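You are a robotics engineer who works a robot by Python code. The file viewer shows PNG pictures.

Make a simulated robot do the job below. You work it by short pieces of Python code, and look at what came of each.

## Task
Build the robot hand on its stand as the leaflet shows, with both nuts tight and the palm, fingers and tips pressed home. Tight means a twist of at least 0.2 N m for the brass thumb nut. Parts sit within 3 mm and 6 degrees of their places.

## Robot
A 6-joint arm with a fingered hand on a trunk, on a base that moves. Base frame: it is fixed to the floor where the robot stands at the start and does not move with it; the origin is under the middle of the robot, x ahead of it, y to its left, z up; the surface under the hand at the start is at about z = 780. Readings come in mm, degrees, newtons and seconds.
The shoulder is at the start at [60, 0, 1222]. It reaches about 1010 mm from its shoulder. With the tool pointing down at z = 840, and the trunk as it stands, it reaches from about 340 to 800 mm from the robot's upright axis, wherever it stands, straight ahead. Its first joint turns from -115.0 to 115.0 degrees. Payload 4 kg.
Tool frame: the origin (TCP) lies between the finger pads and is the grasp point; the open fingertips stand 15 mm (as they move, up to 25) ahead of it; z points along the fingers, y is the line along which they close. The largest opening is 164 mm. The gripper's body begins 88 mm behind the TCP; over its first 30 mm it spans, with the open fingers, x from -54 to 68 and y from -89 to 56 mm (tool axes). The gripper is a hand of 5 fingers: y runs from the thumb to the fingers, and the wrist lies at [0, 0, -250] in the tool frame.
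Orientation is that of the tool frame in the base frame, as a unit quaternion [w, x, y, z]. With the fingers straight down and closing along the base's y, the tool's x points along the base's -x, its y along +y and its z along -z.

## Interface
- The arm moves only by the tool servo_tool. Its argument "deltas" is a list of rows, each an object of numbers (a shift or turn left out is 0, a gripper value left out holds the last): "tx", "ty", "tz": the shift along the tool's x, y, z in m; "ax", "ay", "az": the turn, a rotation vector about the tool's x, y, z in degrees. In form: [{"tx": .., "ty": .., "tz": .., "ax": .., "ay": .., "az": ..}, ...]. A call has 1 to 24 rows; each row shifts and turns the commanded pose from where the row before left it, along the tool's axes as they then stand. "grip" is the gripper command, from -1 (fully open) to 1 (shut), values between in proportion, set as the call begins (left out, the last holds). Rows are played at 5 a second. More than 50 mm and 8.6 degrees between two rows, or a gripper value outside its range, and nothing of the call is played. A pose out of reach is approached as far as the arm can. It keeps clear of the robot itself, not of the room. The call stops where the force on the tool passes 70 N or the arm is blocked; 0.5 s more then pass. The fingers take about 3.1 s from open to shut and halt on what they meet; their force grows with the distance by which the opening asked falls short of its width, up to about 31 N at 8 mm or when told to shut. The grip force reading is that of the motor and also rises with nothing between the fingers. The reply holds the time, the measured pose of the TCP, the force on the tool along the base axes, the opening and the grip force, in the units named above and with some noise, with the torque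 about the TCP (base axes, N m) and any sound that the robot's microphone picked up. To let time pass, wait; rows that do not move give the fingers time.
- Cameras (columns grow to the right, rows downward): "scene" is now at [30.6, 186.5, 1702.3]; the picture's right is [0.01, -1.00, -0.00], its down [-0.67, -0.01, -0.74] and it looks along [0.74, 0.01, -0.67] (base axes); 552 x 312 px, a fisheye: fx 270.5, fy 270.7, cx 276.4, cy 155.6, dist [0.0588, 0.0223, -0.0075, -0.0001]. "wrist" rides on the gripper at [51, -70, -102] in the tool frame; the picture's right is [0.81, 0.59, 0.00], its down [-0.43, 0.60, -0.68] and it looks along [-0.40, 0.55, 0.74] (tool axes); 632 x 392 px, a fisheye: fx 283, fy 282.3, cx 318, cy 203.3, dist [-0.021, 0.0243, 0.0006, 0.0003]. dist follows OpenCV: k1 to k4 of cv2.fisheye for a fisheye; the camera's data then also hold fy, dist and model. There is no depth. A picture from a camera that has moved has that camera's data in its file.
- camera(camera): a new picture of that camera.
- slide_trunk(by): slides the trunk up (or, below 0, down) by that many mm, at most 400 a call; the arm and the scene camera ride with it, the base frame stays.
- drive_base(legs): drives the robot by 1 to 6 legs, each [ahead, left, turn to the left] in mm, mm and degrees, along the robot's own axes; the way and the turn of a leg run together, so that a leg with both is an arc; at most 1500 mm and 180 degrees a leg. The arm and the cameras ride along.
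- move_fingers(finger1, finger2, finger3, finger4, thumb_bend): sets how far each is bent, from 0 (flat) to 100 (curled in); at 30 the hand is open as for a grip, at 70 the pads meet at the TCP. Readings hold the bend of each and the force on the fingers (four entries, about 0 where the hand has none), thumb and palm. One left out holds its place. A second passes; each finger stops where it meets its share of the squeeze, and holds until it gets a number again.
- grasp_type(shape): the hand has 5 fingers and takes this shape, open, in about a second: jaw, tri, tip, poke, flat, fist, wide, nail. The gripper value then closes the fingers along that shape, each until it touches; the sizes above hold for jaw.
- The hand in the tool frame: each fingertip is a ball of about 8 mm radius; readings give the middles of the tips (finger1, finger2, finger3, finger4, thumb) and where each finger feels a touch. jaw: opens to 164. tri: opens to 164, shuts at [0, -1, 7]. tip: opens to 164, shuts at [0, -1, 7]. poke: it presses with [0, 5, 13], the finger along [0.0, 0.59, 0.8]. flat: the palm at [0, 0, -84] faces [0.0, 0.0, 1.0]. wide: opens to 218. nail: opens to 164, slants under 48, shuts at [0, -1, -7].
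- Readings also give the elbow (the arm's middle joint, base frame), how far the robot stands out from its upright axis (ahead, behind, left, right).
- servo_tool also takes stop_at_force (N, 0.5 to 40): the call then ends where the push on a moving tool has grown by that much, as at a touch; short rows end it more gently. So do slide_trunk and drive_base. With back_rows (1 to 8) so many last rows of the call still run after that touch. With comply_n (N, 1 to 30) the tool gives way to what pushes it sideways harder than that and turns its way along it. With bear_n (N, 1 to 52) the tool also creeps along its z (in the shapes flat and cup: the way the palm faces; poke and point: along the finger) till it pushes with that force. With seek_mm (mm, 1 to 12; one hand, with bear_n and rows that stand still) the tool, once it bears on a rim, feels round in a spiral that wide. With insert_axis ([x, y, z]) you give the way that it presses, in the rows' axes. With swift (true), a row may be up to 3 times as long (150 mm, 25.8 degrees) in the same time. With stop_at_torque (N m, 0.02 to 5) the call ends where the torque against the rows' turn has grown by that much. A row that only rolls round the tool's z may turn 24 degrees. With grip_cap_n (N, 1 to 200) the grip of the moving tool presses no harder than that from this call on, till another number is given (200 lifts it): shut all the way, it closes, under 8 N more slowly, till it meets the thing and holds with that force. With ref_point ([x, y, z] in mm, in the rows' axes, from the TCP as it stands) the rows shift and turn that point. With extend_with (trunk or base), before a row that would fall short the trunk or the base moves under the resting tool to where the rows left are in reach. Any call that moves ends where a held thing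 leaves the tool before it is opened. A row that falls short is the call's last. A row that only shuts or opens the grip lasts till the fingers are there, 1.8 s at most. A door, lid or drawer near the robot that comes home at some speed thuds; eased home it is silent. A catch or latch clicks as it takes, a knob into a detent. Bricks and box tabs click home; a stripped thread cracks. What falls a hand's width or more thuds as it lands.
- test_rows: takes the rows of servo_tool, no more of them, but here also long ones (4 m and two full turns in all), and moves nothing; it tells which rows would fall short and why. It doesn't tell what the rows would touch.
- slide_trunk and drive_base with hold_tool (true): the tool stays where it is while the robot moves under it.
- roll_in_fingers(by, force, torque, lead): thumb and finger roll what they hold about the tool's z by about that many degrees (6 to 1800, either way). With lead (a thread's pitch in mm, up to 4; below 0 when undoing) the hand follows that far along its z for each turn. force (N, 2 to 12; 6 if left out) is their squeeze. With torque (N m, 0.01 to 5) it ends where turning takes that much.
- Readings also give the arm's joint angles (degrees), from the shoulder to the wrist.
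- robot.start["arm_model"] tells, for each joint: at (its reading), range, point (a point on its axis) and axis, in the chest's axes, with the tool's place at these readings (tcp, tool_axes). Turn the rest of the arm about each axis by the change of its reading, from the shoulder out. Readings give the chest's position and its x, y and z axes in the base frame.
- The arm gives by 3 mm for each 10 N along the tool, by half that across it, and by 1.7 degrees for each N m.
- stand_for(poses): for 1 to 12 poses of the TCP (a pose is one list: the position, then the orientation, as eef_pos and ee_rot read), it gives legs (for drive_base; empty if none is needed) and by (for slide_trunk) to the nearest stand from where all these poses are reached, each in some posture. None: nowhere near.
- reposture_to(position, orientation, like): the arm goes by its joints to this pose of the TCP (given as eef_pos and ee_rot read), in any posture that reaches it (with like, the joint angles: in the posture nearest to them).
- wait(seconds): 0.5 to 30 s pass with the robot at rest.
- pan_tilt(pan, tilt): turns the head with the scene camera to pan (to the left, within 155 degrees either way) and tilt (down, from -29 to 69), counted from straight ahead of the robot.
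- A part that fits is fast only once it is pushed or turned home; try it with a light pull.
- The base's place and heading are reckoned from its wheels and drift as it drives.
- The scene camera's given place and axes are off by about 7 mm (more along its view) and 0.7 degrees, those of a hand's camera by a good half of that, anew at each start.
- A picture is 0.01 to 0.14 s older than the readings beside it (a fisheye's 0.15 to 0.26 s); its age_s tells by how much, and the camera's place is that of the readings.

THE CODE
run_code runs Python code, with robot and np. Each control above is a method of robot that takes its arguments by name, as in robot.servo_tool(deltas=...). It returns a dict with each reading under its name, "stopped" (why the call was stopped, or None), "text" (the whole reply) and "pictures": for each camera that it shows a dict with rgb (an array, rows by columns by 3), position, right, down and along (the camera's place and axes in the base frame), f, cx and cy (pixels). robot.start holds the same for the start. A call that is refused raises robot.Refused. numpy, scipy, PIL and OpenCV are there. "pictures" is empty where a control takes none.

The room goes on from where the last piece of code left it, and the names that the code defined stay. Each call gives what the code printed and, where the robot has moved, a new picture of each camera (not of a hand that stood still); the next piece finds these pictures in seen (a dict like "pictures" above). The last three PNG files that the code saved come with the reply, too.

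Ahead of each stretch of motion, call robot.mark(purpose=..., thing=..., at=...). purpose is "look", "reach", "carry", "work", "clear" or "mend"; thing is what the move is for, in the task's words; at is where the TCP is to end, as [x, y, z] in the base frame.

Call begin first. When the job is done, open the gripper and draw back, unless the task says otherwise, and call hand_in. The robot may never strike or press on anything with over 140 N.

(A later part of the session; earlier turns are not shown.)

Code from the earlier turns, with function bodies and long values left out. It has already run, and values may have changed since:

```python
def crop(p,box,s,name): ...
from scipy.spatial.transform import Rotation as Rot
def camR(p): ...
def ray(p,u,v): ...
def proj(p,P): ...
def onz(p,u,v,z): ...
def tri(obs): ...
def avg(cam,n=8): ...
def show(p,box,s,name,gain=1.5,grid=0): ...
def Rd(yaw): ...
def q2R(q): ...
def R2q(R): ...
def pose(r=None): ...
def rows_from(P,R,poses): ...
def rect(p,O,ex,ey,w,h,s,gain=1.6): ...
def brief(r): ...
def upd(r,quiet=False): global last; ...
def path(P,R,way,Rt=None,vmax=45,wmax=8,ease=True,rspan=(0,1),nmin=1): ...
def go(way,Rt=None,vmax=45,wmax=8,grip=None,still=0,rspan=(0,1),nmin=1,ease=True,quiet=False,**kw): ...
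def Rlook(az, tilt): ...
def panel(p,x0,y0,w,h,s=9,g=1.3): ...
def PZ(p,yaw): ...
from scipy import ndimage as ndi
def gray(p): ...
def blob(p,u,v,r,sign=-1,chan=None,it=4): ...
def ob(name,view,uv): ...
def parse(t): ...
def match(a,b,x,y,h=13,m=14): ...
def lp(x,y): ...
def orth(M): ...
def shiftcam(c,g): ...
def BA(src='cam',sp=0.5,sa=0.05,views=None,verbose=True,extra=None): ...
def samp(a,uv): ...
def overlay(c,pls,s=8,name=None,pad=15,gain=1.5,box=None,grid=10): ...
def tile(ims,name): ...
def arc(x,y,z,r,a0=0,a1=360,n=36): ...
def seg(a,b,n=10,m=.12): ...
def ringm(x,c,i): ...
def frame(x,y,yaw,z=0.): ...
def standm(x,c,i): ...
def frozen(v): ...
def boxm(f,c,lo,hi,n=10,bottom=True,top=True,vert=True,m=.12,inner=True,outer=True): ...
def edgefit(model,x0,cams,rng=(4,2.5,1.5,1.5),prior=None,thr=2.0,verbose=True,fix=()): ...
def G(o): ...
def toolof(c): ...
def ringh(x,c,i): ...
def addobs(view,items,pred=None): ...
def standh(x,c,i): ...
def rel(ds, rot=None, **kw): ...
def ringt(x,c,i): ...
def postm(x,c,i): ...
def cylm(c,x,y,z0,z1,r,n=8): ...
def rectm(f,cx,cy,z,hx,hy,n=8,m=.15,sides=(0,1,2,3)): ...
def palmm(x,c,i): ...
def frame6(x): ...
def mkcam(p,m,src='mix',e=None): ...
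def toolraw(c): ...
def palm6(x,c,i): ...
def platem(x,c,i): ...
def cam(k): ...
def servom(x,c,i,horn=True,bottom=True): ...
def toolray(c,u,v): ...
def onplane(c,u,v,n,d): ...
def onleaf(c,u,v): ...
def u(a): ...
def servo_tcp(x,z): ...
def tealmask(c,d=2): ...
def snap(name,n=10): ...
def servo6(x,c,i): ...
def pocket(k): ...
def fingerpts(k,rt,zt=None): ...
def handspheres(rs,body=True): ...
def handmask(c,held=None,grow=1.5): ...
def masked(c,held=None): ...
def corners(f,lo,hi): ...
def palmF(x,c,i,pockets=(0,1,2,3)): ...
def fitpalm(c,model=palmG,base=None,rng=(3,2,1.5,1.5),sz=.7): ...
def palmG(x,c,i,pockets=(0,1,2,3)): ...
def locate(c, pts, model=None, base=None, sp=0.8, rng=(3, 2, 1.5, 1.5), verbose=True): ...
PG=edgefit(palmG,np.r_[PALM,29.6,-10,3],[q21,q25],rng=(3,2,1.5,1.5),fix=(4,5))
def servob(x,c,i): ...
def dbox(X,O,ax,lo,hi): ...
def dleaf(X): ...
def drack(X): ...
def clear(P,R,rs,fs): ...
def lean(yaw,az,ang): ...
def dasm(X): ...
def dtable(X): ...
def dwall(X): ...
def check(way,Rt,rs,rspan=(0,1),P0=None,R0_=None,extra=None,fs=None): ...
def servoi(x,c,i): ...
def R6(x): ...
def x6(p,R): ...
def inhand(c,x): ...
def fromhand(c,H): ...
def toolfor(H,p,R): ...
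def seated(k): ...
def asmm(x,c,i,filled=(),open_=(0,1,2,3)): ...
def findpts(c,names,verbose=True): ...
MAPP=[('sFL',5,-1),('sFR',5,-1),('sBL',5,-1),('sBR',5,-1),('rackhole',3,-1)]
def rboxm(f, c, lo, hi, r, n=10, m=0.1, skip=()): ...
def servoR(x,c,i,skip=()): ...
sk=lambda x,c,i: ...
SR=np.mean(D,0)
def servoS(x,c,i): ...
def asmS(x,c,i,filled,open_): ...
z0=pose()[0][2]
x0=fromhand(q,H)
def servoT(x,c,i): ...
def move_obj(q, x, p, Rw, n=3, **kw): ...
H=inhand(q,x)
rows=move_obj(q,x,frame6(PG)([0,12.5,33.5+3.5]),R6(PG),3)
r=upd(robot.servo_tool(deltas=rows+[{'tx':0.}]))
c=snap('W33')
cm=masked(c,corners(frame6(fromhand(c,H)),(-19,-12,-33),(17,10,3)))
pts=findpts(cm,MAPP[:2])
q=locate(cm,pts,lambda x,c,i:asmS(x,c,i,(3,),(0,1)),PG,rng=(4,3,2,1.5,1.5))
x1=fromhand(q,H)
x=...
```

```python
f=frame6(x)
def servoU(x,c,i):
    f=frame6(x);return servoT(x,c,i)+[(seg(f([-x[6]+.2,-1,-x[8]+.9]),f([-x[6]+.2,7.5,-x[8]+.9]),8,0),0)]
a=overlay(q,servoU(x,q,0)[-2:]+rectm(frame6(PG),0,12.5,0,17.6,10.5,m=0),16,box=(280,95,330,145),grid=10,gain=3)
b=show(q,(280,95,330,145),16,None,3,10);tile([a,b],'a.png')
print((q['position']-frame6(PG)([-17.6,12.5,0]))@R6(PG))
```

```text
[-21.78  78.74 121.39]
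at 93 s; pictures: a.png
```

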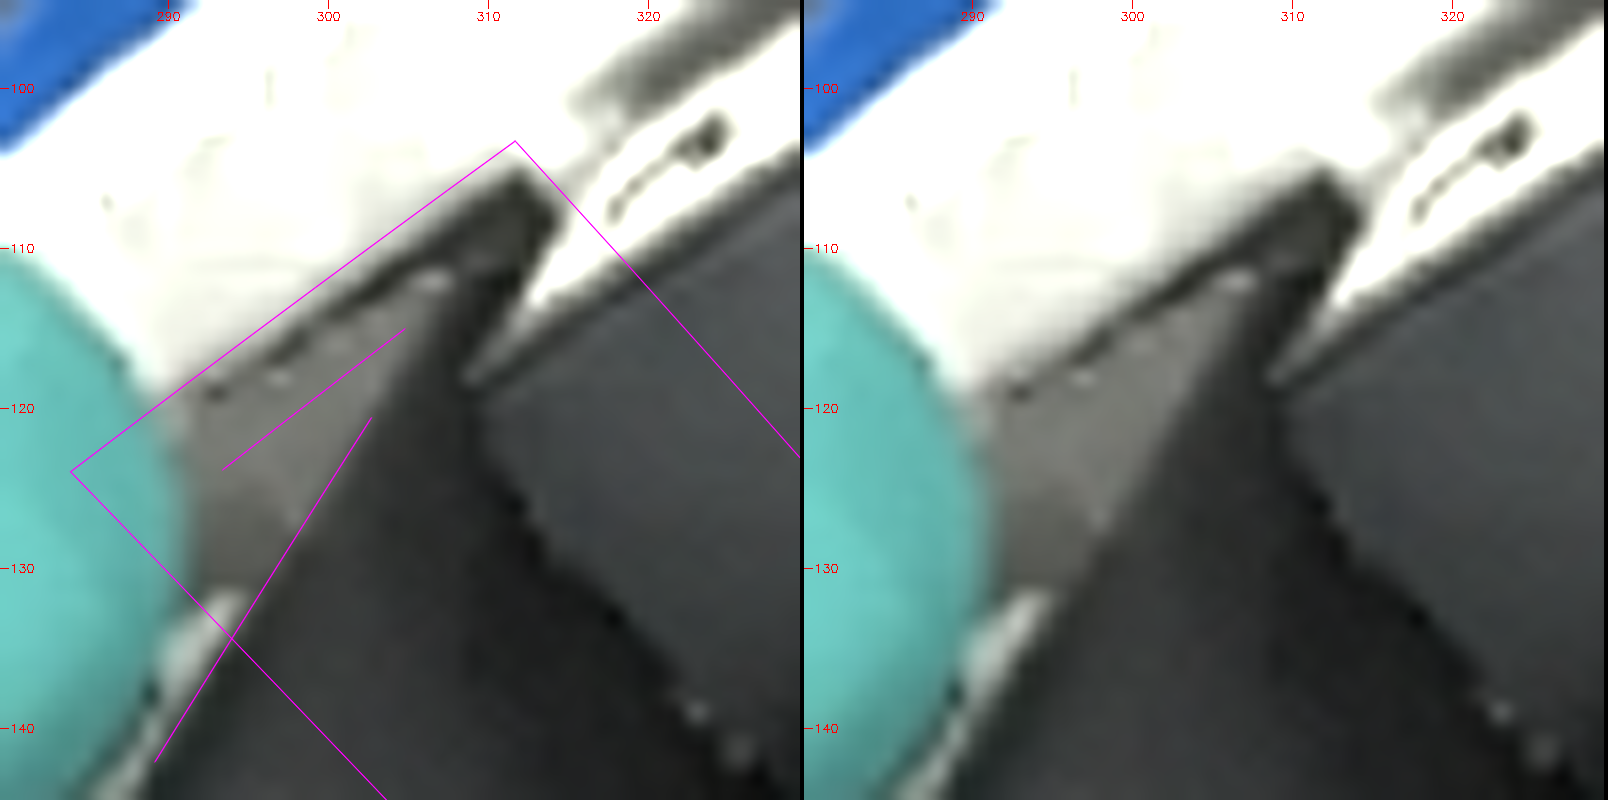

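```python
x1=x+[-.6,0,0,-1.5,0,1.3,0,0,0,0,0]
x=edgefit(servoU,x1,[q],rng=(2,1.5,1.5),fix=(6,7,8,9,10),prior=lambda y:np.r_[(y[:3]-x1[:3])/2,(y[3:6]-x1[3:6])/4],thr=1.)
print((corners(frame6(x),(-16.5,-9.5,-33.5),(16.5,9.5,-33.5))[::2]-frame6(PG)([0,12.5,0]))@R6(PG))
overlay(q,servoU(x,q,0)+rectm(frame6(PG),0,12.5,0,17.6,10.5,m=0),9,'a.png',box=(250,95,360,220),grid=10,gain=3);
```

```text
fit [548.05 -27.29 916.1    6.7    2.23   3.92  16.45   9.52  33.54   6.91   2.19] sd [0.44 0.62 0.59 1.04 1.34 0.61] n 61 medres px 0.37
[[-19.26  -7.01   6.18]
 [-18.43  11.96   6.92]
 [ 13.64  -8.36   3.93]
 [ 14.47  10.61   4.67]]
at 93 s; pictures: a.png
```

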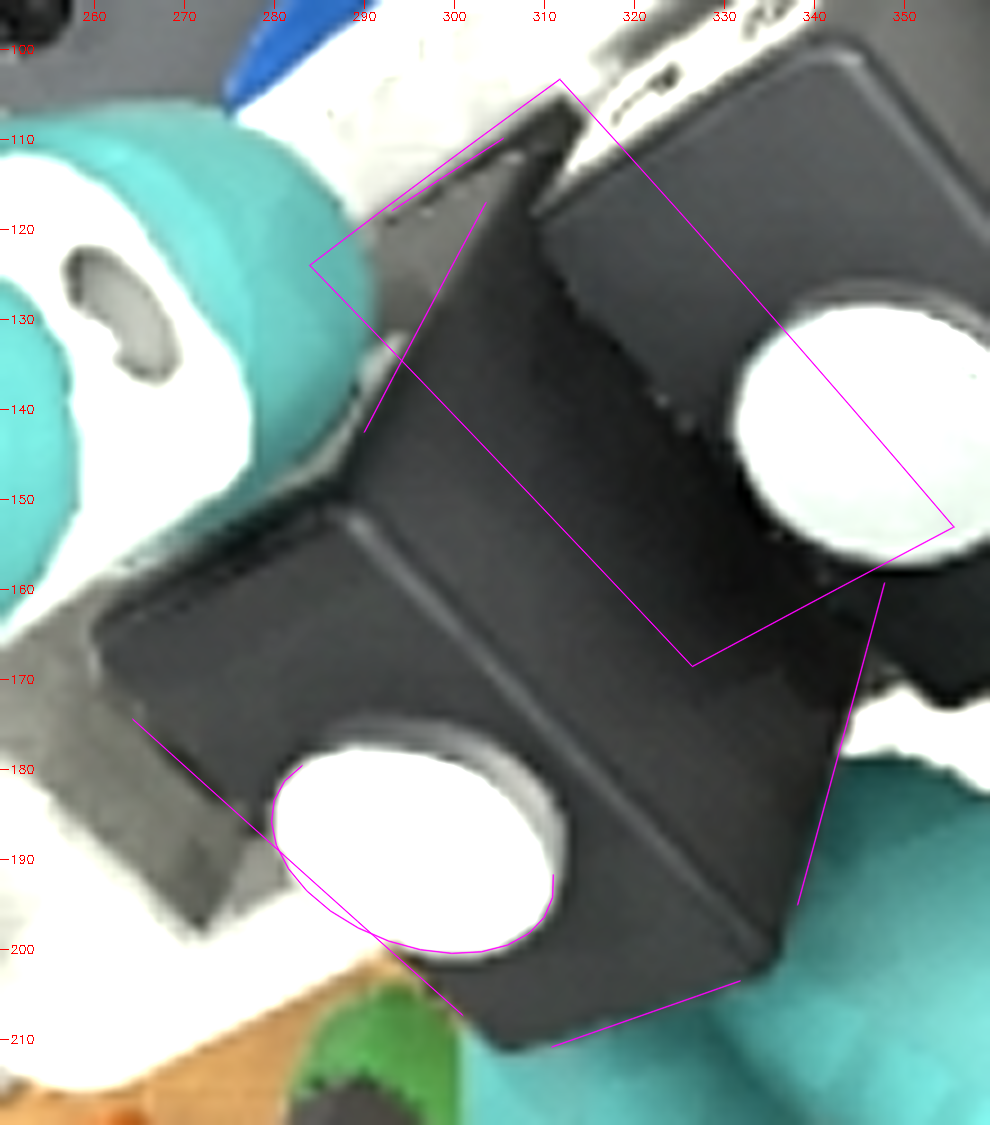

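```python
robot.mark(purpose='carry',thing='servo',at=[563,-27,890])
z0=pose()[0][2]
r=rel([[.3,0,-1.5]]+[[0,0,-1.5]]*3+[[0,0,-2.2]]*5,stop_at_force=3)
print('went',z0-pose()[0][2],r['fingertips'])
c=snap('W34');show(c,(220,60,400,230),5,'a.png',2.2,20);
```

```text
t=94.2 pos=[564.1 -27.9 903.1] yaw=-87.1 z_ax=[-0.09, -0.247, -0.965] F=[-1.2, 0.1, 1.4] T=[0.0, 0.03, 0.04] open=105.2 gf=8.4 ff=[0.0, 4.9, 5.5, 0.0, 7.1, 0.0] stop=stopped in row 5: the force on the tool changed by as much as was asked; the commanded pose now lies on the row's line, as far along as the tool got
    touch: [-, [2.8, 6.4, 2.0], [-4.0, 6.0, 2.0], -, [0.3, -30.7, 5.3]] | joints allow a turn about the tool's z of: [150.0, -190.0] | stopped in row 5: the force on the tool changed by as much as was asked; the commanded pose now lies on the row's line, as far along as the tool got
went 2.2999999999999545 [[118.2, -39.1, -16.1], [5.9, 8.4, 2.2], [-6.7, 8.8, 1.6], [-112.5, -35.8, -11.3], [-0.1, -35.8, 6.9]]
at 94 s; pictures: scene, wrist, a.png
```

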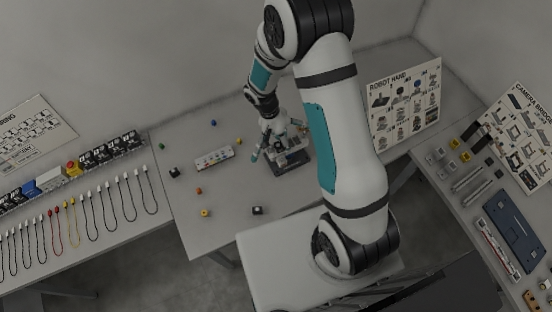

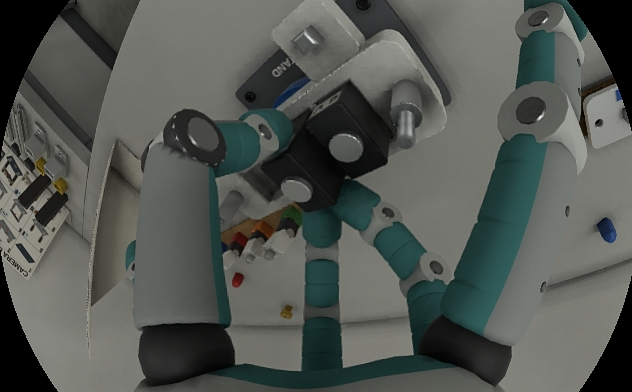

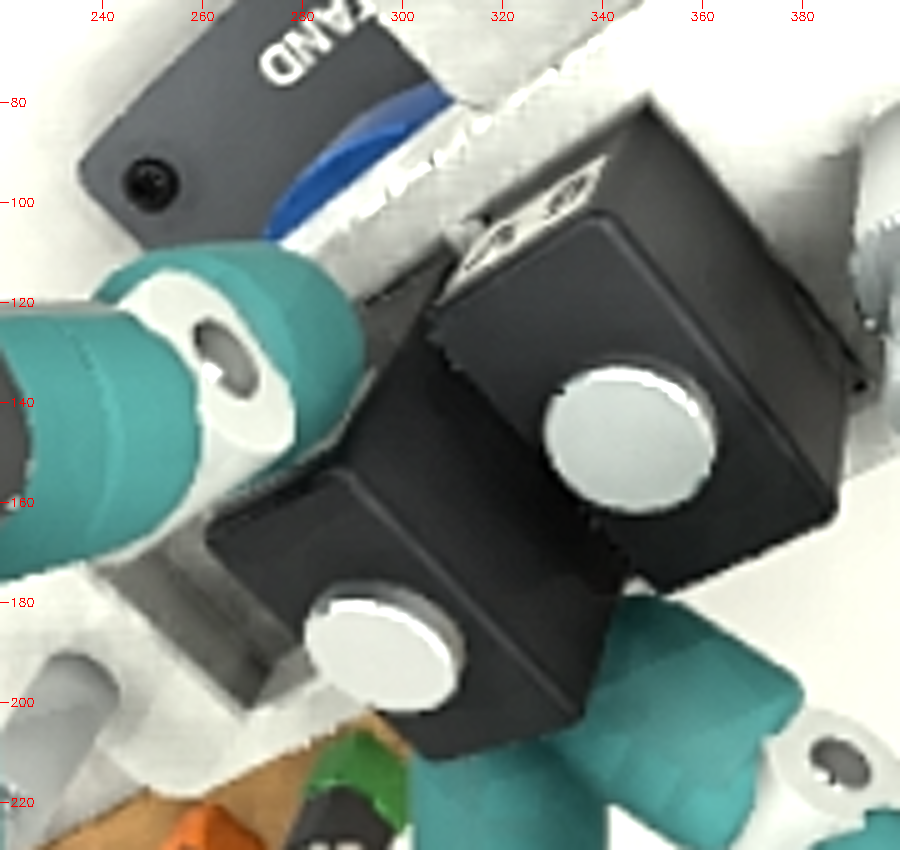

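```python
cm=masked(c,corners(frame6(fromhand(c,H)),(-19,-12,-33),(17,10,3)))
pts=findpts(cm,MAPP[:2]);q34=locate(cm,pts,lambda x,c,i:asmS(x,c,i,(3,),(0,1)),PG,rng=(4,3,2,1.5,1.5))
q34['mask']=tealmask(q34)
def servoV(x,c,i):
    f=frame6(x);o=servoT(x,c,i)
    o+=[(seg(f([-x[6]+1,x[7]-.45,-.45]),f([x[6]-1,x[7]-.45,-.45]),10),0)] if False else []
    return o
for qq in(q,q34):
  for dd in([0,0,0,0,0,0],[0,0,0,-2,1,2]):
    x1=fromhand(qq,H)+dd
    x=edgefit(servoT,[*x1,*SR],[qq],rng=(3,2,1.5,1.5),fix=(6,7,8,9,10),prior=lambda y:np.r_[(y[:3]-x1[:3])/2,(y[3:6]-x1[3:])/4])
    print(((corners(frame6(x),(-16.5,-9.5,-33.5),(16.5,9.5,-33.5))[::2]-frame6(PG)([0,12.5,0]))@R6(PG)).round(1).tolist())
a=overlay(q34,servoU(x,q34,0)+rectm(frame6(PG),0,12.5,0,17.6,10.5,m=0),8,box=(250,95,360,220),grid=10,gain=3)
tile([a,show(q34,(250,95,360,220),8,None,3,10)],'a.png')
```

```text
sFR [250.28  96.01] [-0.29  0.64] 3.84
fit [ 0.21  0.36  0.21  0.03  0.01 -0.04] sd [0.2  0.12 0.33 0.07 0.05 0.08] n 85 medres px 0.23
fit [549.05 -28.55 914.42  10.51  -0.92  -0.25  16.45   9.52  33.54   6.91   2.19] sd [0.49 0.66 0.7  1.07 1.7  0.98] n 50 medres px 0.19
[[-15.5, -11.4, 3.7], [-15.9, 7.6, 3.4], [17.5, -10.6, 3.9], [17.1, 8.4, 3.6]]
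fit [548.98 -28.47 914.54  10.21  -0.51   0.05  16.45   9.52  33.54   6.91   2.19] sd [0.48 0.65 0.69 1.14 1.75 1.08] n 50 medres px 0.18
[[-15.8, -11.0, 3.9], [-16.1, 8.0, 3.7], [17.2, -10.4, 3.8], [16.9, 8.6, 3.7]]
fit [549.47 -27.89 911.22   9.37   0.95   0.24  16.45   9.52  33.54   6.91   2.19] sd [0.63 0.85 0.91 1.41 1.82 1.26] n 48 medres px 0.23
[[-15.5, -9.4, 0.4], [-15.5, 9.6, 0.7], [17.5, -9.3, 0.2], [17.5, 9.7, 0.5]]
fit [549.42 -27.85 911.3    8.38   1.27   1.12  16.45   9.52  33.54   6.91   2.19] sd [0.59 0.78 0.84 1.39 1.57 1.27] n 52 medres px 0.23
[[-16.2, -8.9, 0.6], [-15.9, 10.1, 1.1], [16.8, -9.3, 0.0], [17.1, 9.7, 0.4]]
at 94 s; pictures: a.png
```

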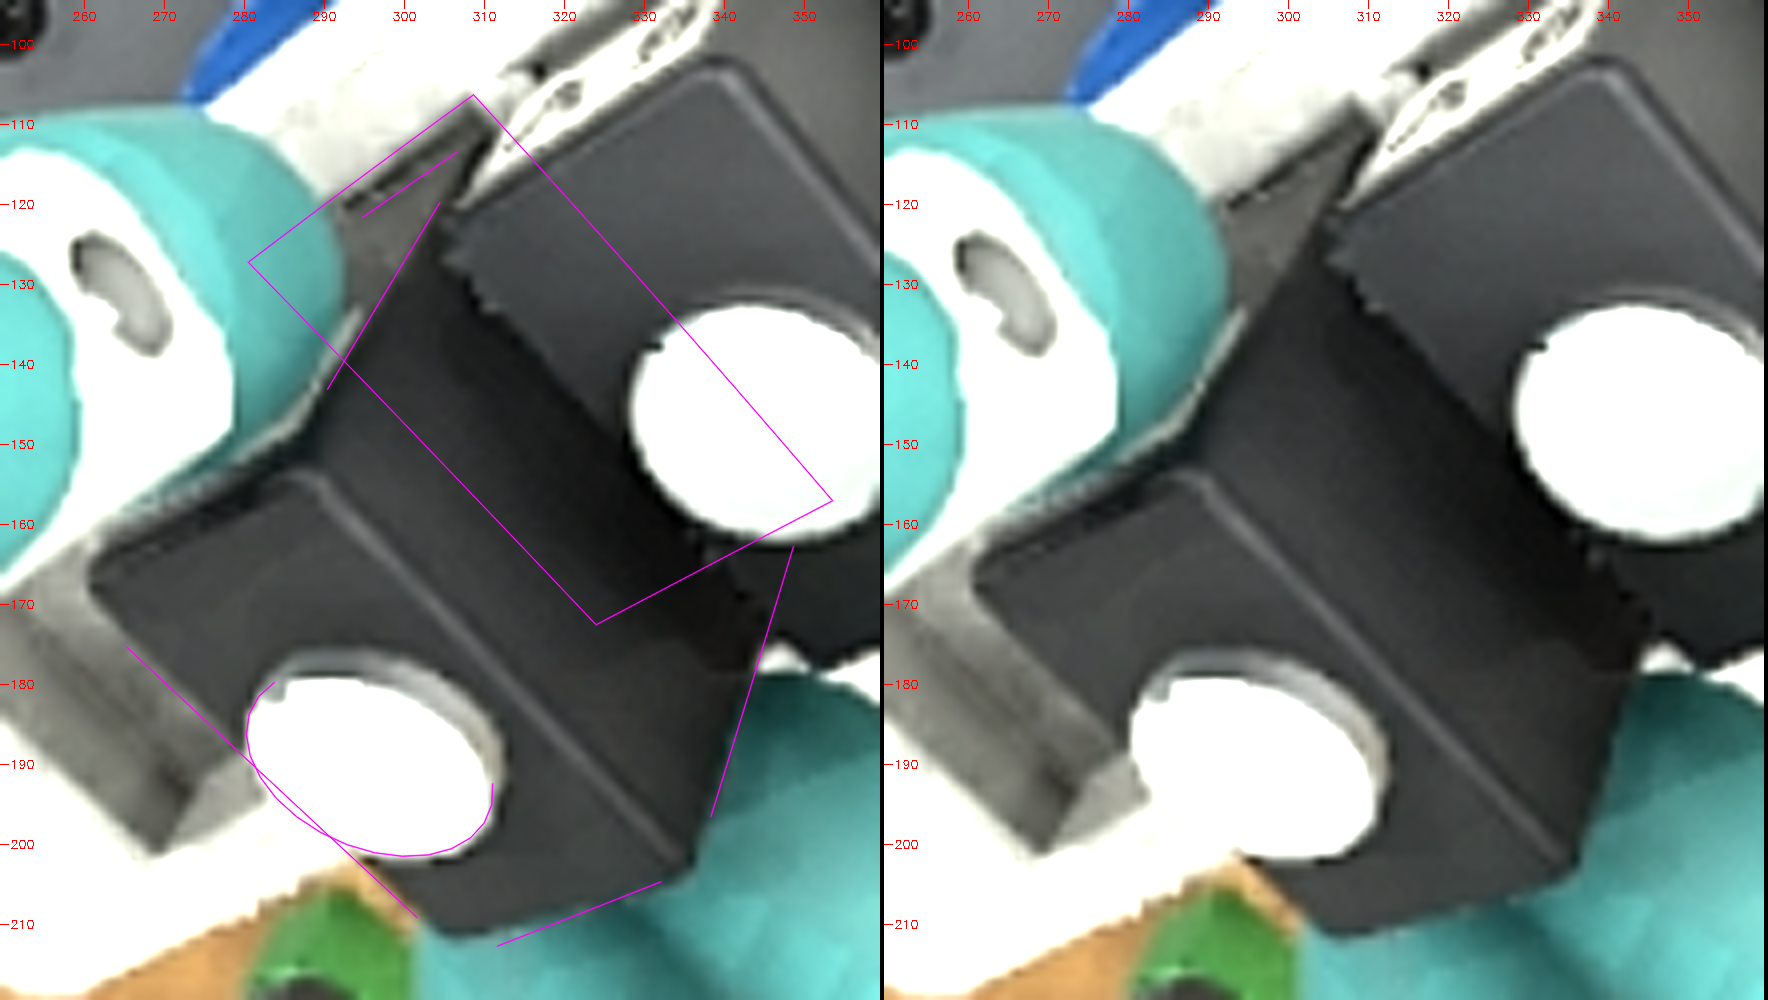

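```python
H=inhand(q34,x)
r=rel([[-.6,-.1,0],[0,0,-1]]+[[0,0,-1.5]]*2+[[0,0,-2.2]]*4,stop_at_force=3.5)
print('went',z0-pose()[0][2],r['fingertips'])
c=snap('W35');show(c,(220,60,400,230),5,'a.png',2.2,20);
```

```text
t=95.5 pos=[562.9 -26.5 900.7] yaw=-87.1 z_ax=[-0.09, -0.247, -0.965] F=[1.0, -0.7, 2.2] T=[-0.01, 0.01, 0.03] open=105.1 gf=9.5 ff=[0.0, 5.3, 6.1, 0.0, 6.6, 0.0] stop=stopped in row 4: the force on the tool changed by as much as was asked; the commanded pose now lies on the row's line, as far along as the tool got
    touch: [-, [3.2, 5.6, 1.2], [-4.5, 6.3, 2.0], -, [-0.4, -30.1, 5.4]] | joints allow a turn about the tool's z of: [150.0, -190.0] | stopped in row 4: the force on the tool changed by as much as was asked; the commanded pose now lies on the row's line, as far along as the tool got
went 4.699999999999932 [[118.2, -39.1, -16.1], [5.9, 8.4, 2.2], [-6.7, 8.8, 1.6], [-112.5, -35.8, -11.3], [-0.1, -35.8, 6.9]]
at 95 s; pictures: scene, wrist, a.png
```

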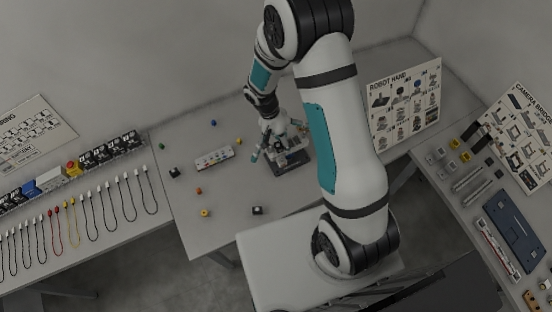

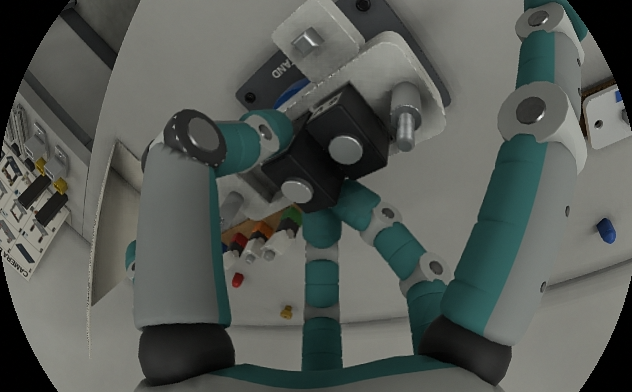

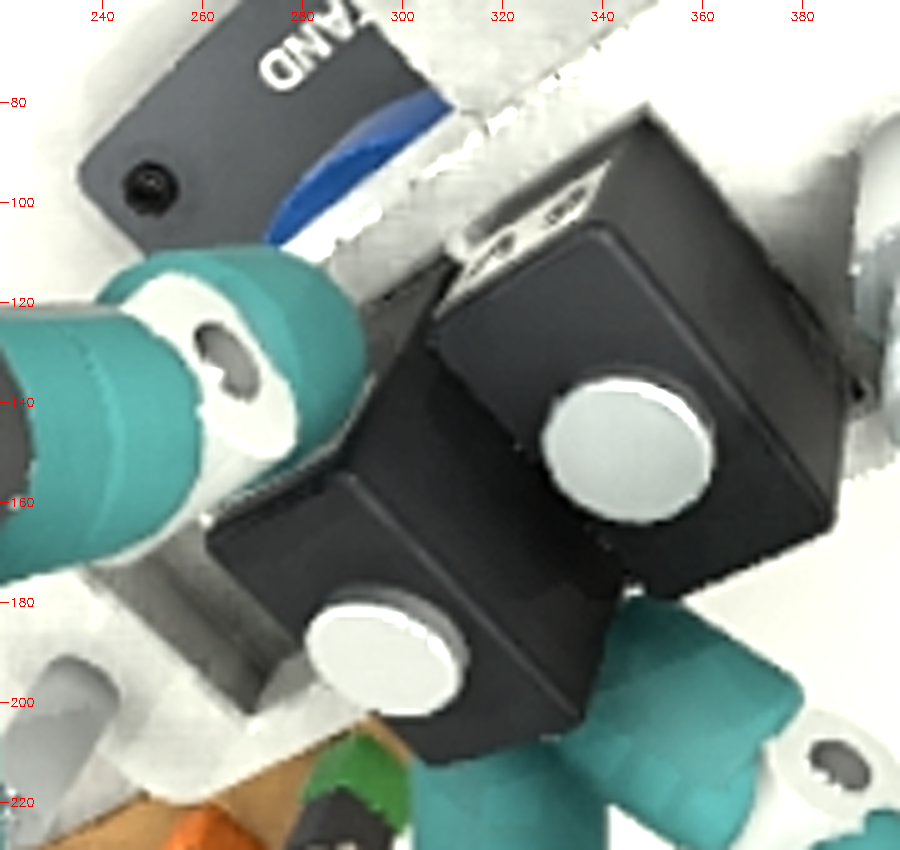

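```python
P,R=pose();dn=(R.T@[0,0,-1.]).tolist()
def loc(a,b): return a*u(9.1)+b*u(99.1)
ptsw=[loc(0,0),loc(.2,-.7),loc(.3,-1.4),loc(.3,-1.4),loc(.3,-1.4)]
r=rel(list(np.diff(ptsw,axis=0))+[[0,0,0]]*2,bear_n=2,insert_axis=dn)
print('went',z0-pose()[0][2],r['fingertips'])
c=snap('W36');show(c,(220,60,400,230),5,'a.png',2.2,20);
```

```text
t=96.8 pos=[562.7 -28.4 902.6] yaw=-87.2 z_ax=[-0.089, -0.245, -0.965] F=[-0.8, 0.7, 1.9] T=[0.01, 0.04, -0.02] open=105.1 gf=8.8 ff=[0.0, 5.6, 5.9, 0.0, 7.0, 0.1] stop=None
    mean force: [-0.31, 0.75, 1.99] | touch: [-, [2.8, 6.3, 2.1], [-4.4, 5.8, 1.7], -, [0.0, -30.2, 6.5]] | joints allow a turn about the tool's z of: [150.0, -190.0]
went 2.7999999999999545 [[118.2, -39.1, -16.1], [5.9, 8.4, 2.2], [-6.7, 8.8, 1.6], [-112.5, -35.8, -11.3], [-0.1, -35.8, 6.9]]
at 97 s; pictures: scene, wrist, a.png
```

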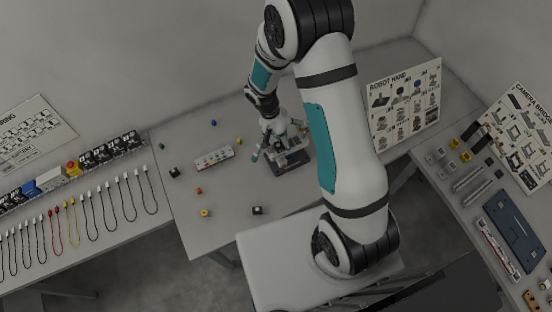

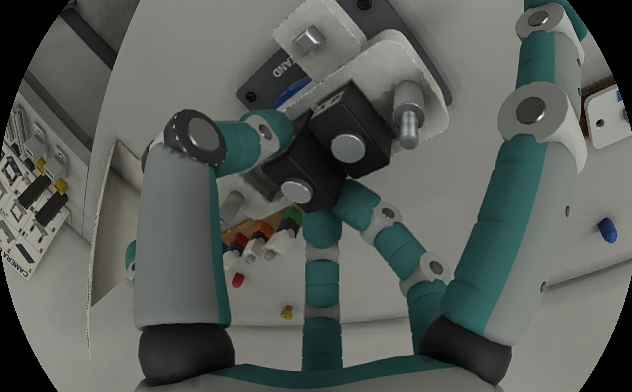

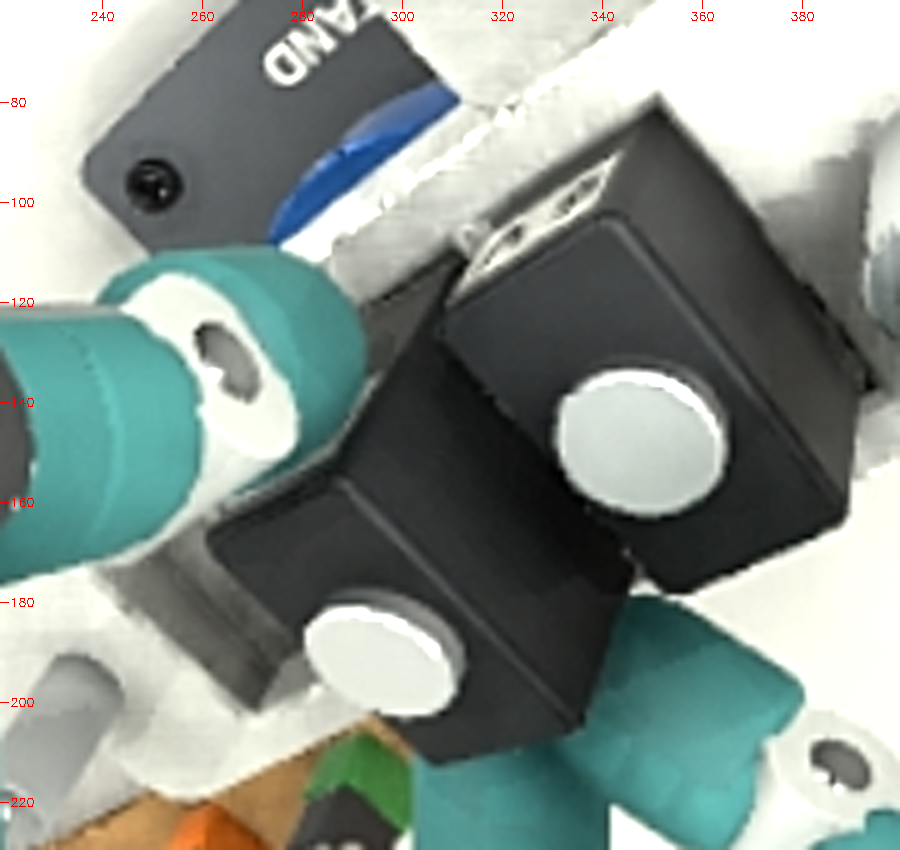

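```python
def ridge(c,a,b,sign=1,w=2.5,n=14):
    a,b=np.array(a,float),np.array(b,float);t=(b-a)/np.linalg.norm(b-a);nr=np.array([t[1],-t[0]]);g=gray(c);s=np.arange(-w-2,w+2.01,.1);out=[]
    for k in np.linspace(0,1,n):
        p=a+(b-a)*k;pr=np.mean([samp(g,p+s[:,None]*nr+t*j) for j in(-1,0,1)],0);d=-sign*ndi.gaussian_filter1d(pr,7,order=2);d[np.abs(s)>w]=-9;out.append(p+s[d.argmax()]*nr)
    return np.array(out)
def yawof(c,uv,z,ref):
    X=onz(c,uv[:,0],uv[:,1],z);m=X.mean(0);v=np.linalg.svd(X-m)[2][0];a=np.degrees(np.arctan2(v[1],v[0]));return round((a-ref+90)%180-90,1),((m-frame6(PG)([0,12.5,0]))@R6(PG)).round(1)
cm=masked(c,corners(frame6(fromhand(c,H)),(-19,-12,-33),(17,10,3)))
pts=findpts(cm,MAPP[:2]);q36=locate(cm,pts,lambda x,c,i:asmS(x,c,i,(3,),(0,1)),PG,rng=(4,3,2,1.5,1.5))
print('held left top',yawof(q36,ridge(q36,(292,159),(332,200)),910.5,9.1))
print('nbr left top',yawof(q36,ridge(q36,(345,107.5),(385,157)),898.8,9.1))
print('held front top',yawof(q36,ridge(q36,(265,166),(285,156)),910.5,99.1))
print('nbr front top',yawof(q36,ridge(q36,(313,119),(337,105)),898.8,99.1))
print('W33 held left top',yawof(q,ridge(q,(291,155),(331,197)),914,9.1))
c31=cam('W31');print('W31',yawof(c31,ridge(c31,(292,154.5),(333,194)),921.5,9.1));c32=cam('W32');print('W32',yawof(c32,ridge(c32,(289,152),(329,196)),910,9.1))
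tile([show(q36,(250,95,360,220),8,None,3,10),show(q36,(285,100,320,135),24,None,2.5,5)],'a.png')
```

```text
sFR [251.44  97.15] [-0.88 -0.47] 3.41
fit [ 0.79  0.03  0.27  0.1  -0.01 -0.  ] sd [0.19 0.17 0.4  0.1  0.04 0.04] n 85 medres px 0.31
held left top (np.float64(-0.3), array([ 1.3,  6.8, 33.2]))
nbr left top (np.float64(1.5), array([-0.7, 34.1, 21.5]))
held front top (np.float64(-7.6), array([-13.6,  -0.4,  33.2]))
nbr front top (np.float64(-12.2), array([-17. ,  26.2,  21.5]))
W33 held left top (np.float64(-1.0), array([ 0.2,  8.2, 36.7]))
W31 (np.float64(0.9), array([-0. , 10.7, 44.2]))
W32 (np.float64(-3.6), array([-2.8,  6.6, 32.7]))
at 97 s; pictures: a.png
```

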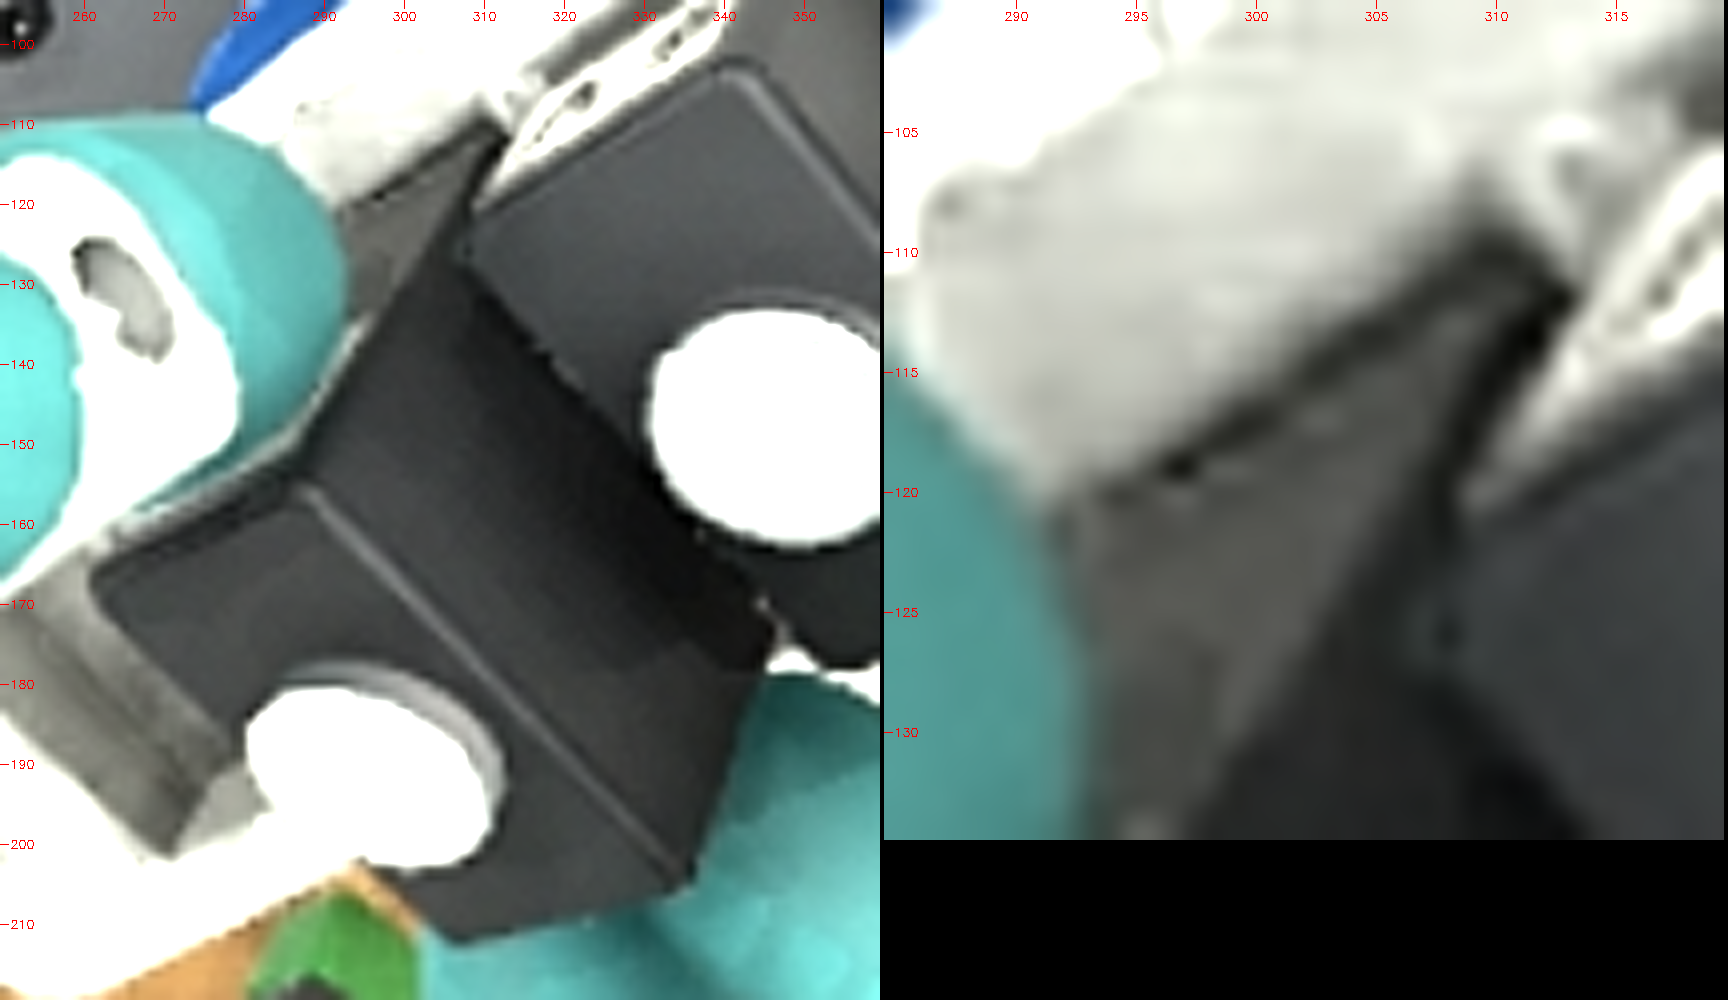

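```python
def linres(c,uv,a,b):
    X=proj(c,seg(a,b,30,-.3));d=uv[:,None]-X[None];j=np.clip(np.linalg.norm(d,axis=2).argmin(1),1,28);t=X[j+1]-X[j-1];t/=np.linalg.norm(t,axis=1)[:,None]
    e=uv-X[j];return e[:,0]*t[:,1]-e[:,1]*t[:,0]
def servoW(x,c,i):
    f=frame6(x);o=rboxm(f,c,(-x[6],-x[7],-x[8]),(x[6],x[7],0),1.5,skip=((0,1,0),(1,0,0),(2,0,0),(2,1,1)))
    az=np.arctan2(x[1]-c['position'][1],x[0]-c['position'][0])-np.radians(x[3]);a=az+np.linspace(-2,2,18)
    o+=[(f(np.stack([x[9]*np.cos(a),x[9]*np.sin(a),a*0+x[10]],1)),0)]
    o+=[(seg(f([-x[6]+.3,x[7]-.3,-14]),f([-x[6]+.3,x[7]-.3,-30]),10),0),(seg(f([-x[6]+.1,-1,-x[8]+1.1]),f([-x[6]+.1,7.5,-x[8]+1.1]),8,0),-1)]
    o+=[(seg(f([x[6]-.3,x[7]-.3,-13]),f([x[6]-.3,x[7]-.3,-3]),10,0),0)]
    return o
q36['mask']=np.zeros((392,632),bool);q36['mask'][100:160,230:293]=tealmask(q36)[100:160,230:293]
rl=ridge(q36,(292,159),(332,200))
for dd in([0,0,0,-4,0,4],[0,0,0,-2,0,2]):
    x1=x6(frame6(PG)([1.5,-1,35]),R6(PG))+dd
    x=edgefit(servoW,[*x1,*SR],[q36],rng=(3,2,1.5,1.),thr=1.,fix=(6,7,8,9,10),prior=lambda y:np.r_[(y[:3]-x1[:3])/3,(y[3:6]-x1[3:])/5,linres(q36,rl,frame6(y)([-15,9.05,-.45]),frame6(y)([15,9.05,-.45]))/.9,(corners(frame6(y),(-16,-9,-33.5),(16,9,-33.5))[:,2].min()-PG[2])/.5])
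    print(((corners(frame6(x),(-16.5,-9.5,-33.5),(16.5,9.5,-33.5))[::2]-frame6(PG)([0,12.5,0]))@R6(PG)).round(1).tolist())
overlay(q36,servoW(x,q36,0)+rectm(frame6(PG),0,12.5,0,17.6,10.5,m=0),9,'a.png',box=(250,95,360,220),grid=10,gain=3);
```

```text
fit [543.4  -26.47 918.71   2.35 -35.95  11.23  16.45   9.52  33.54   6.91   2.19] sd [0.38 0.48 0.58 0.47 0.61 0.67] n 65 medres px 0.4
[[-29.3, -21.6, 23.5], [-28.6, -6.1, 12.4], [2.6, -27.3, 17.4], [3.3, -11.9, 6.4]]
fit [546.35 -30.62 913.31   5.72 -36.65   4.49  16.45   9.52  33.54   6.91   2.19] sd [1.72 2.29 2.99 1.5  0.7  2.94] n 60 medres px 0.43
[[-22.6, -28.7, 16.1], [-22.2, -13.4, 4.8], [10.2, -31.4, 13.7], [10.6, -16.2, 2.4]]
at 97 s; pictures: a.png
```

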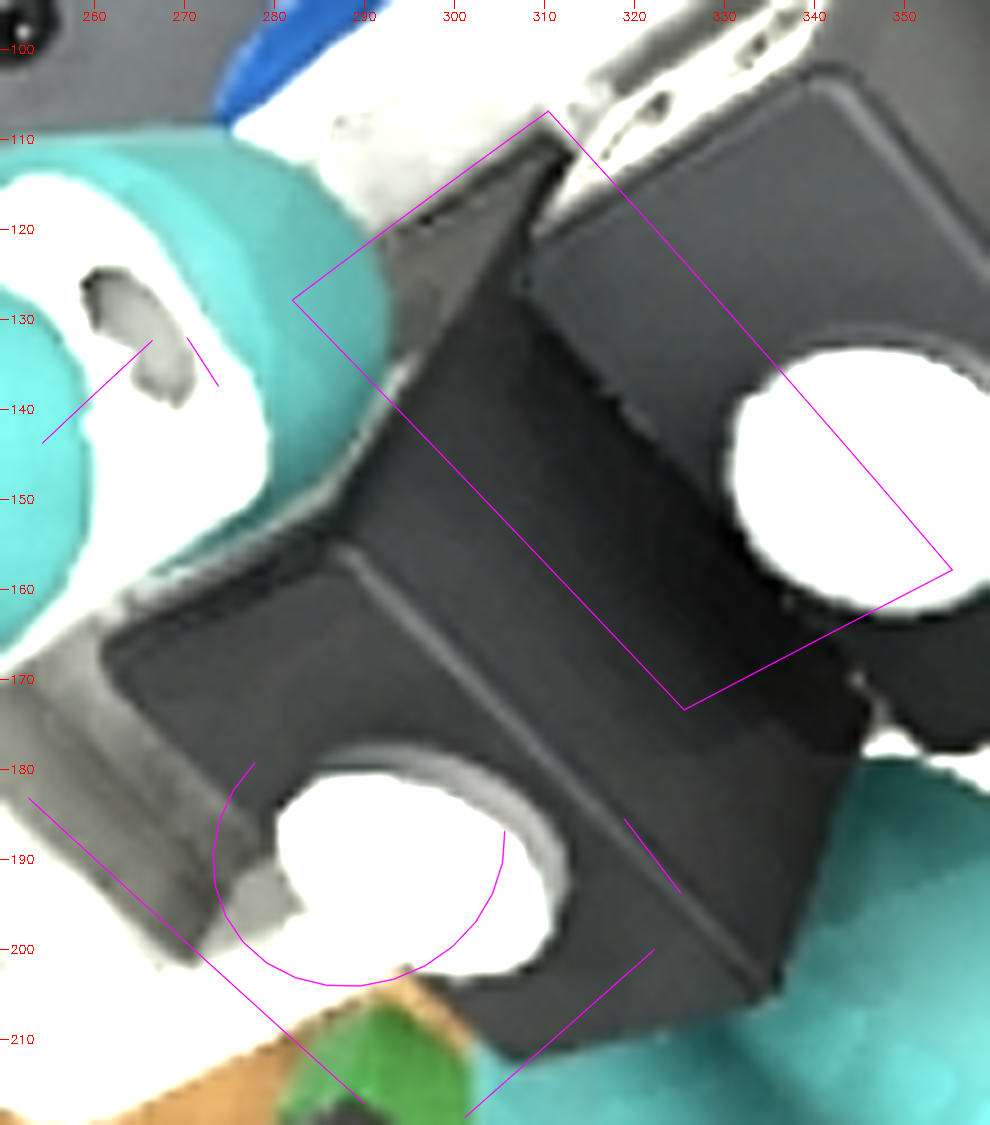

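```python
x1=x6(frame6(PG)([1.5,-1,35]),R6(PG))+[0,0,0,-4,0,4];print(x1,PG)
x1=x6(frame6(PG)([1.5,12.5-1.5,35]),R6(PG))+[0,0,0,-4,0,4]
print(linres(q36,rl,frame6(x1)([-15,9.05,-.45]),frame6(x1)([15,9.05,-.45])))
for dd in([0,0,0,-4,0,4],[0,0,0,-2,0,2]):
    x1=x6(frame6(PG)([1.5,11,35]),R6(PG))+dd
    x=edgefit(servoW,[*x1,*SR],[q36],rng=(3,2,1.5,1.),thr=1.,fix=(6,7,8,9,10),prior=lambda y:np.r_[(y[:3]-x1[:3])/3,(y[3:6]-x1[3:])/5,linres(q36,rl,frame6(y)([-15,9.05,-.45]),frame6(y)([15,9.05,-.45]))/.9,(corners(frame6(y),(-16,-9,-33.5),(16,9,-33.5))[:,2].min()-PG[2])/.5])
    print(((corners(frame6(x),(-16.5,-9.5,-33.5),(16.5,9.5,-33.5))[::2]-frame6(PG)([0,12.5,0]))@R6(PG)).round(1).tolist())
overlay(q36,servoW(x,q36,0)+rectm(frame6(PG),0,12.5,0,17.6,10.5,m=0),9,'a.png',box=(250,95,360,220),grid=10,gain=3);
```

```text
[551.9  -40.75 912.28   5.13   0.     4.  ] [550.26 -40.   877.28   9.13   0.     0.    30.72  -4.86   1.96]
[0.62 0.73 0.83 0.74 0.75 0.96 0.67 0.79 0.8  0.72 0.74 0.86 0.89 1.01]
fit [549.55 -29.13 911.06   6.17   3.55   2.85  16.45   9.52  33.54   6.91   2.19] sd [0.27 0.27 0.33 0.51 0.56 0.45] n 91 medres px 0.15
[[-17.5, -8.1, 0.6], [-16.5, 10.8, 1.8], [15.4, -9.8, -1.0], [16.4, 9.1, 0.2]]
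fit [549.52 -29.11 911.09   6.19   3.58   2.82  16.45   9.52  33.54   6.91   2.19] sd [0.27 0.27 0.34 0.52 0.56 0.47] n 90 medres px 0.15
[[-17.5, -8.1, 0.6], [-16.5, 10.8, 1.8], [15.4, -9.7, -1.0], [16.4, 9.2, 0.2]]
at 97 s; pictures: a.png
```

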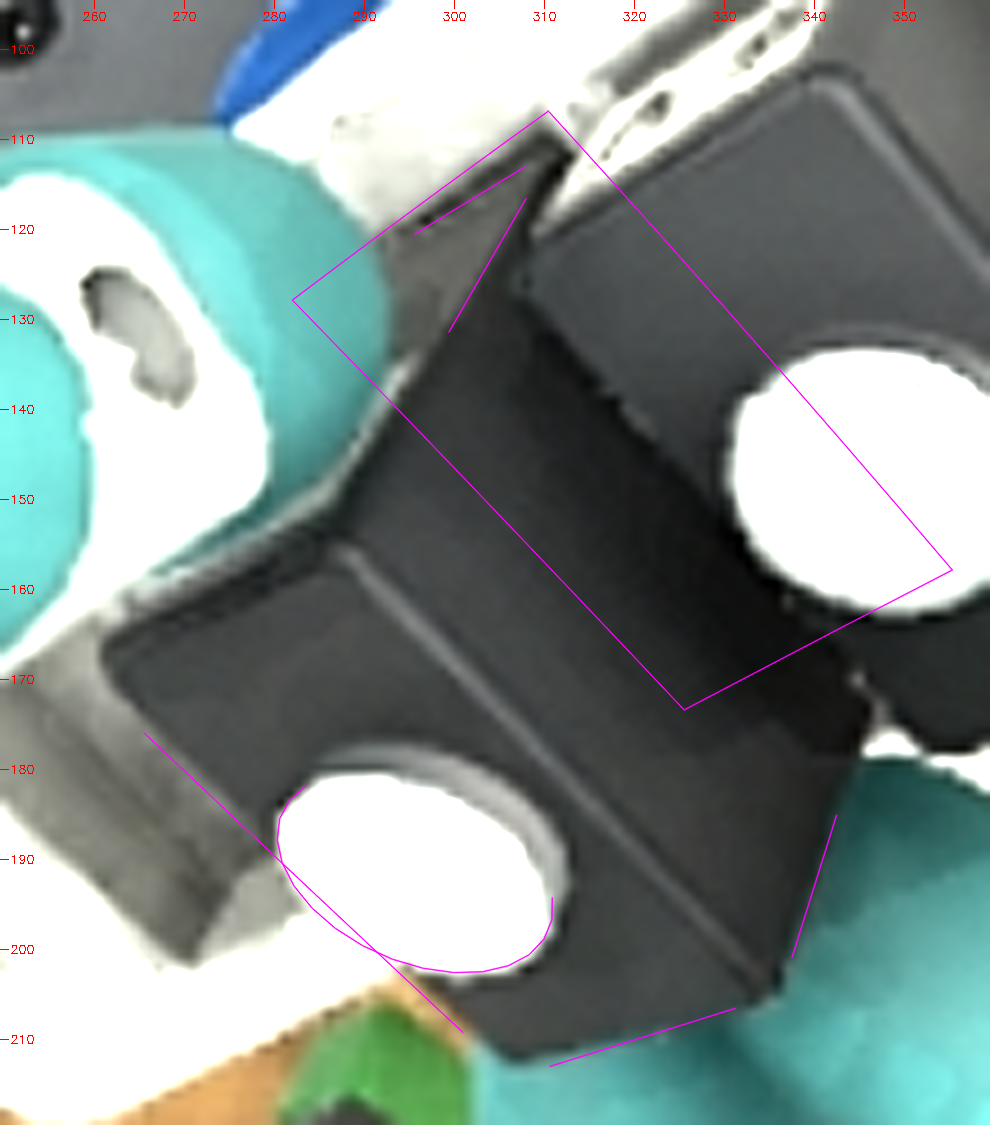

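```python
robot.mark(purpose='mend',thing='servo',at=[563,-27,890])
H=inhand(q36,x)
rows=move_obj(q36,x,frame6(PG)([0,12.5,33.5+2.5]),R6(PG),2)
r=upd(robot.servo_tool(deltas=rows+[{'tx':0.}]));print(r['fingertips'])
c=snap('W37')
def servofit(q,x1,k,sp=2,sa=3,model=servoW):
    q=dict(q);q['mask']=np.zeros((392,632),bool);q['mask'][100:160,230:296]=tealmask(q)[100:160,230:296];x=np.r_[x1,SR]
    for rg,w in(((3,2),3),((1.5,1.),1.5)):
        a,b=proj(q,frame6(x)([[-13,9.05,-.45],[14,9.05,-.45]]));rl=ridge(q,a,b,w=w)
        x=edgefit(model,x,[q],rng=rg,thr=1.,fix=(6,7,8,9,10),verbose=w<2,prior=lambda y:np.r_[(y[:3]-x1[:3])/sp,(y[3:6]-x1[3:6])/sa,linres(q,rl,frame6(y)([-15,9.05,-.45]),frame6(y)([15,9.05,-.45]))/.9])
    if k is not None: print(((corners(frame6(x),(-16.5,-9.5,-33.5),(16.5,9.5,-33.5))[::2]-frame6(PG)([0,(k-1.5)*25,0]))@R6(PG)).round(1).tolist())
    return x
cm=masked(c,corners(frame6(fromhand(c,H)),(-19,-12,-33),(17,10,3)))
pts=findpts(cm,MAPP[:2]);q=locate(cm,pts,lambda x,c,i:asmS(x,c,i,(3,),(0,1)),PG,rng=(4,3,2,1.5,1.5))
x=servofit(q,fromhand(q,H),2,1,3)
overlay(q,servoW(x,q,0)+rectm(frame6(PG),0,12.5,0,17.6,10.5,m=0),9,'a.png',box=(250,95,360,220),grid=10,gain=3);
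```

```text
t=97.5 pos=[561.6 -26.9 904.1] yaw=-84.7 z_ax=[-0.021, -0.301, -0.954] F=[0.7, 0.0, -0.4] T=[-0.03, -0.02, -0.02] open=105.1 gf=8.4 ff=[0.0, 5.5, 5.8, 0.0, 6.5, 0.1] stop=None
    touch: [-, [2.6, 5.4, 3.0], [-3.6, 6.4, 2.3], -, [-0.3, -30.0, 5.9]] | joints allow a turn about the tool's z of: [140.0, -200.0]
[[118.2, -39.1, -16.1], [5.9, 8.4, 2.2], [-6.7, 8.8, 1.6], [-112.5, -35.8, -11.3], [-0.1, -35.8, 6.9]]
sFR [252.52  83.94] [-1.22  3.69] 2.95
fit [ 0.89 -0.05  1.66  0.58 -0.01 -0.44] sd [0.3  0.23 0.6  0.16 0.04 0.12] n 76 medres px 0.2
fit [547.99 -28.05 912.06   9.07  -0.6   -0.52  16.45   9.52  33.54   6.91   2.19] sd [0.3  0.33 0.36 0.73 0.59 0.61] n 89 medres px 0.17
[[-16.6, -10.2, 1.2], [-16.5, 8.8, 1.0], [16.4, -10.2, 1.5], [16.5, 8.8, 1.3]]
at 98 s; pictures: scene, wrist, a.png
```

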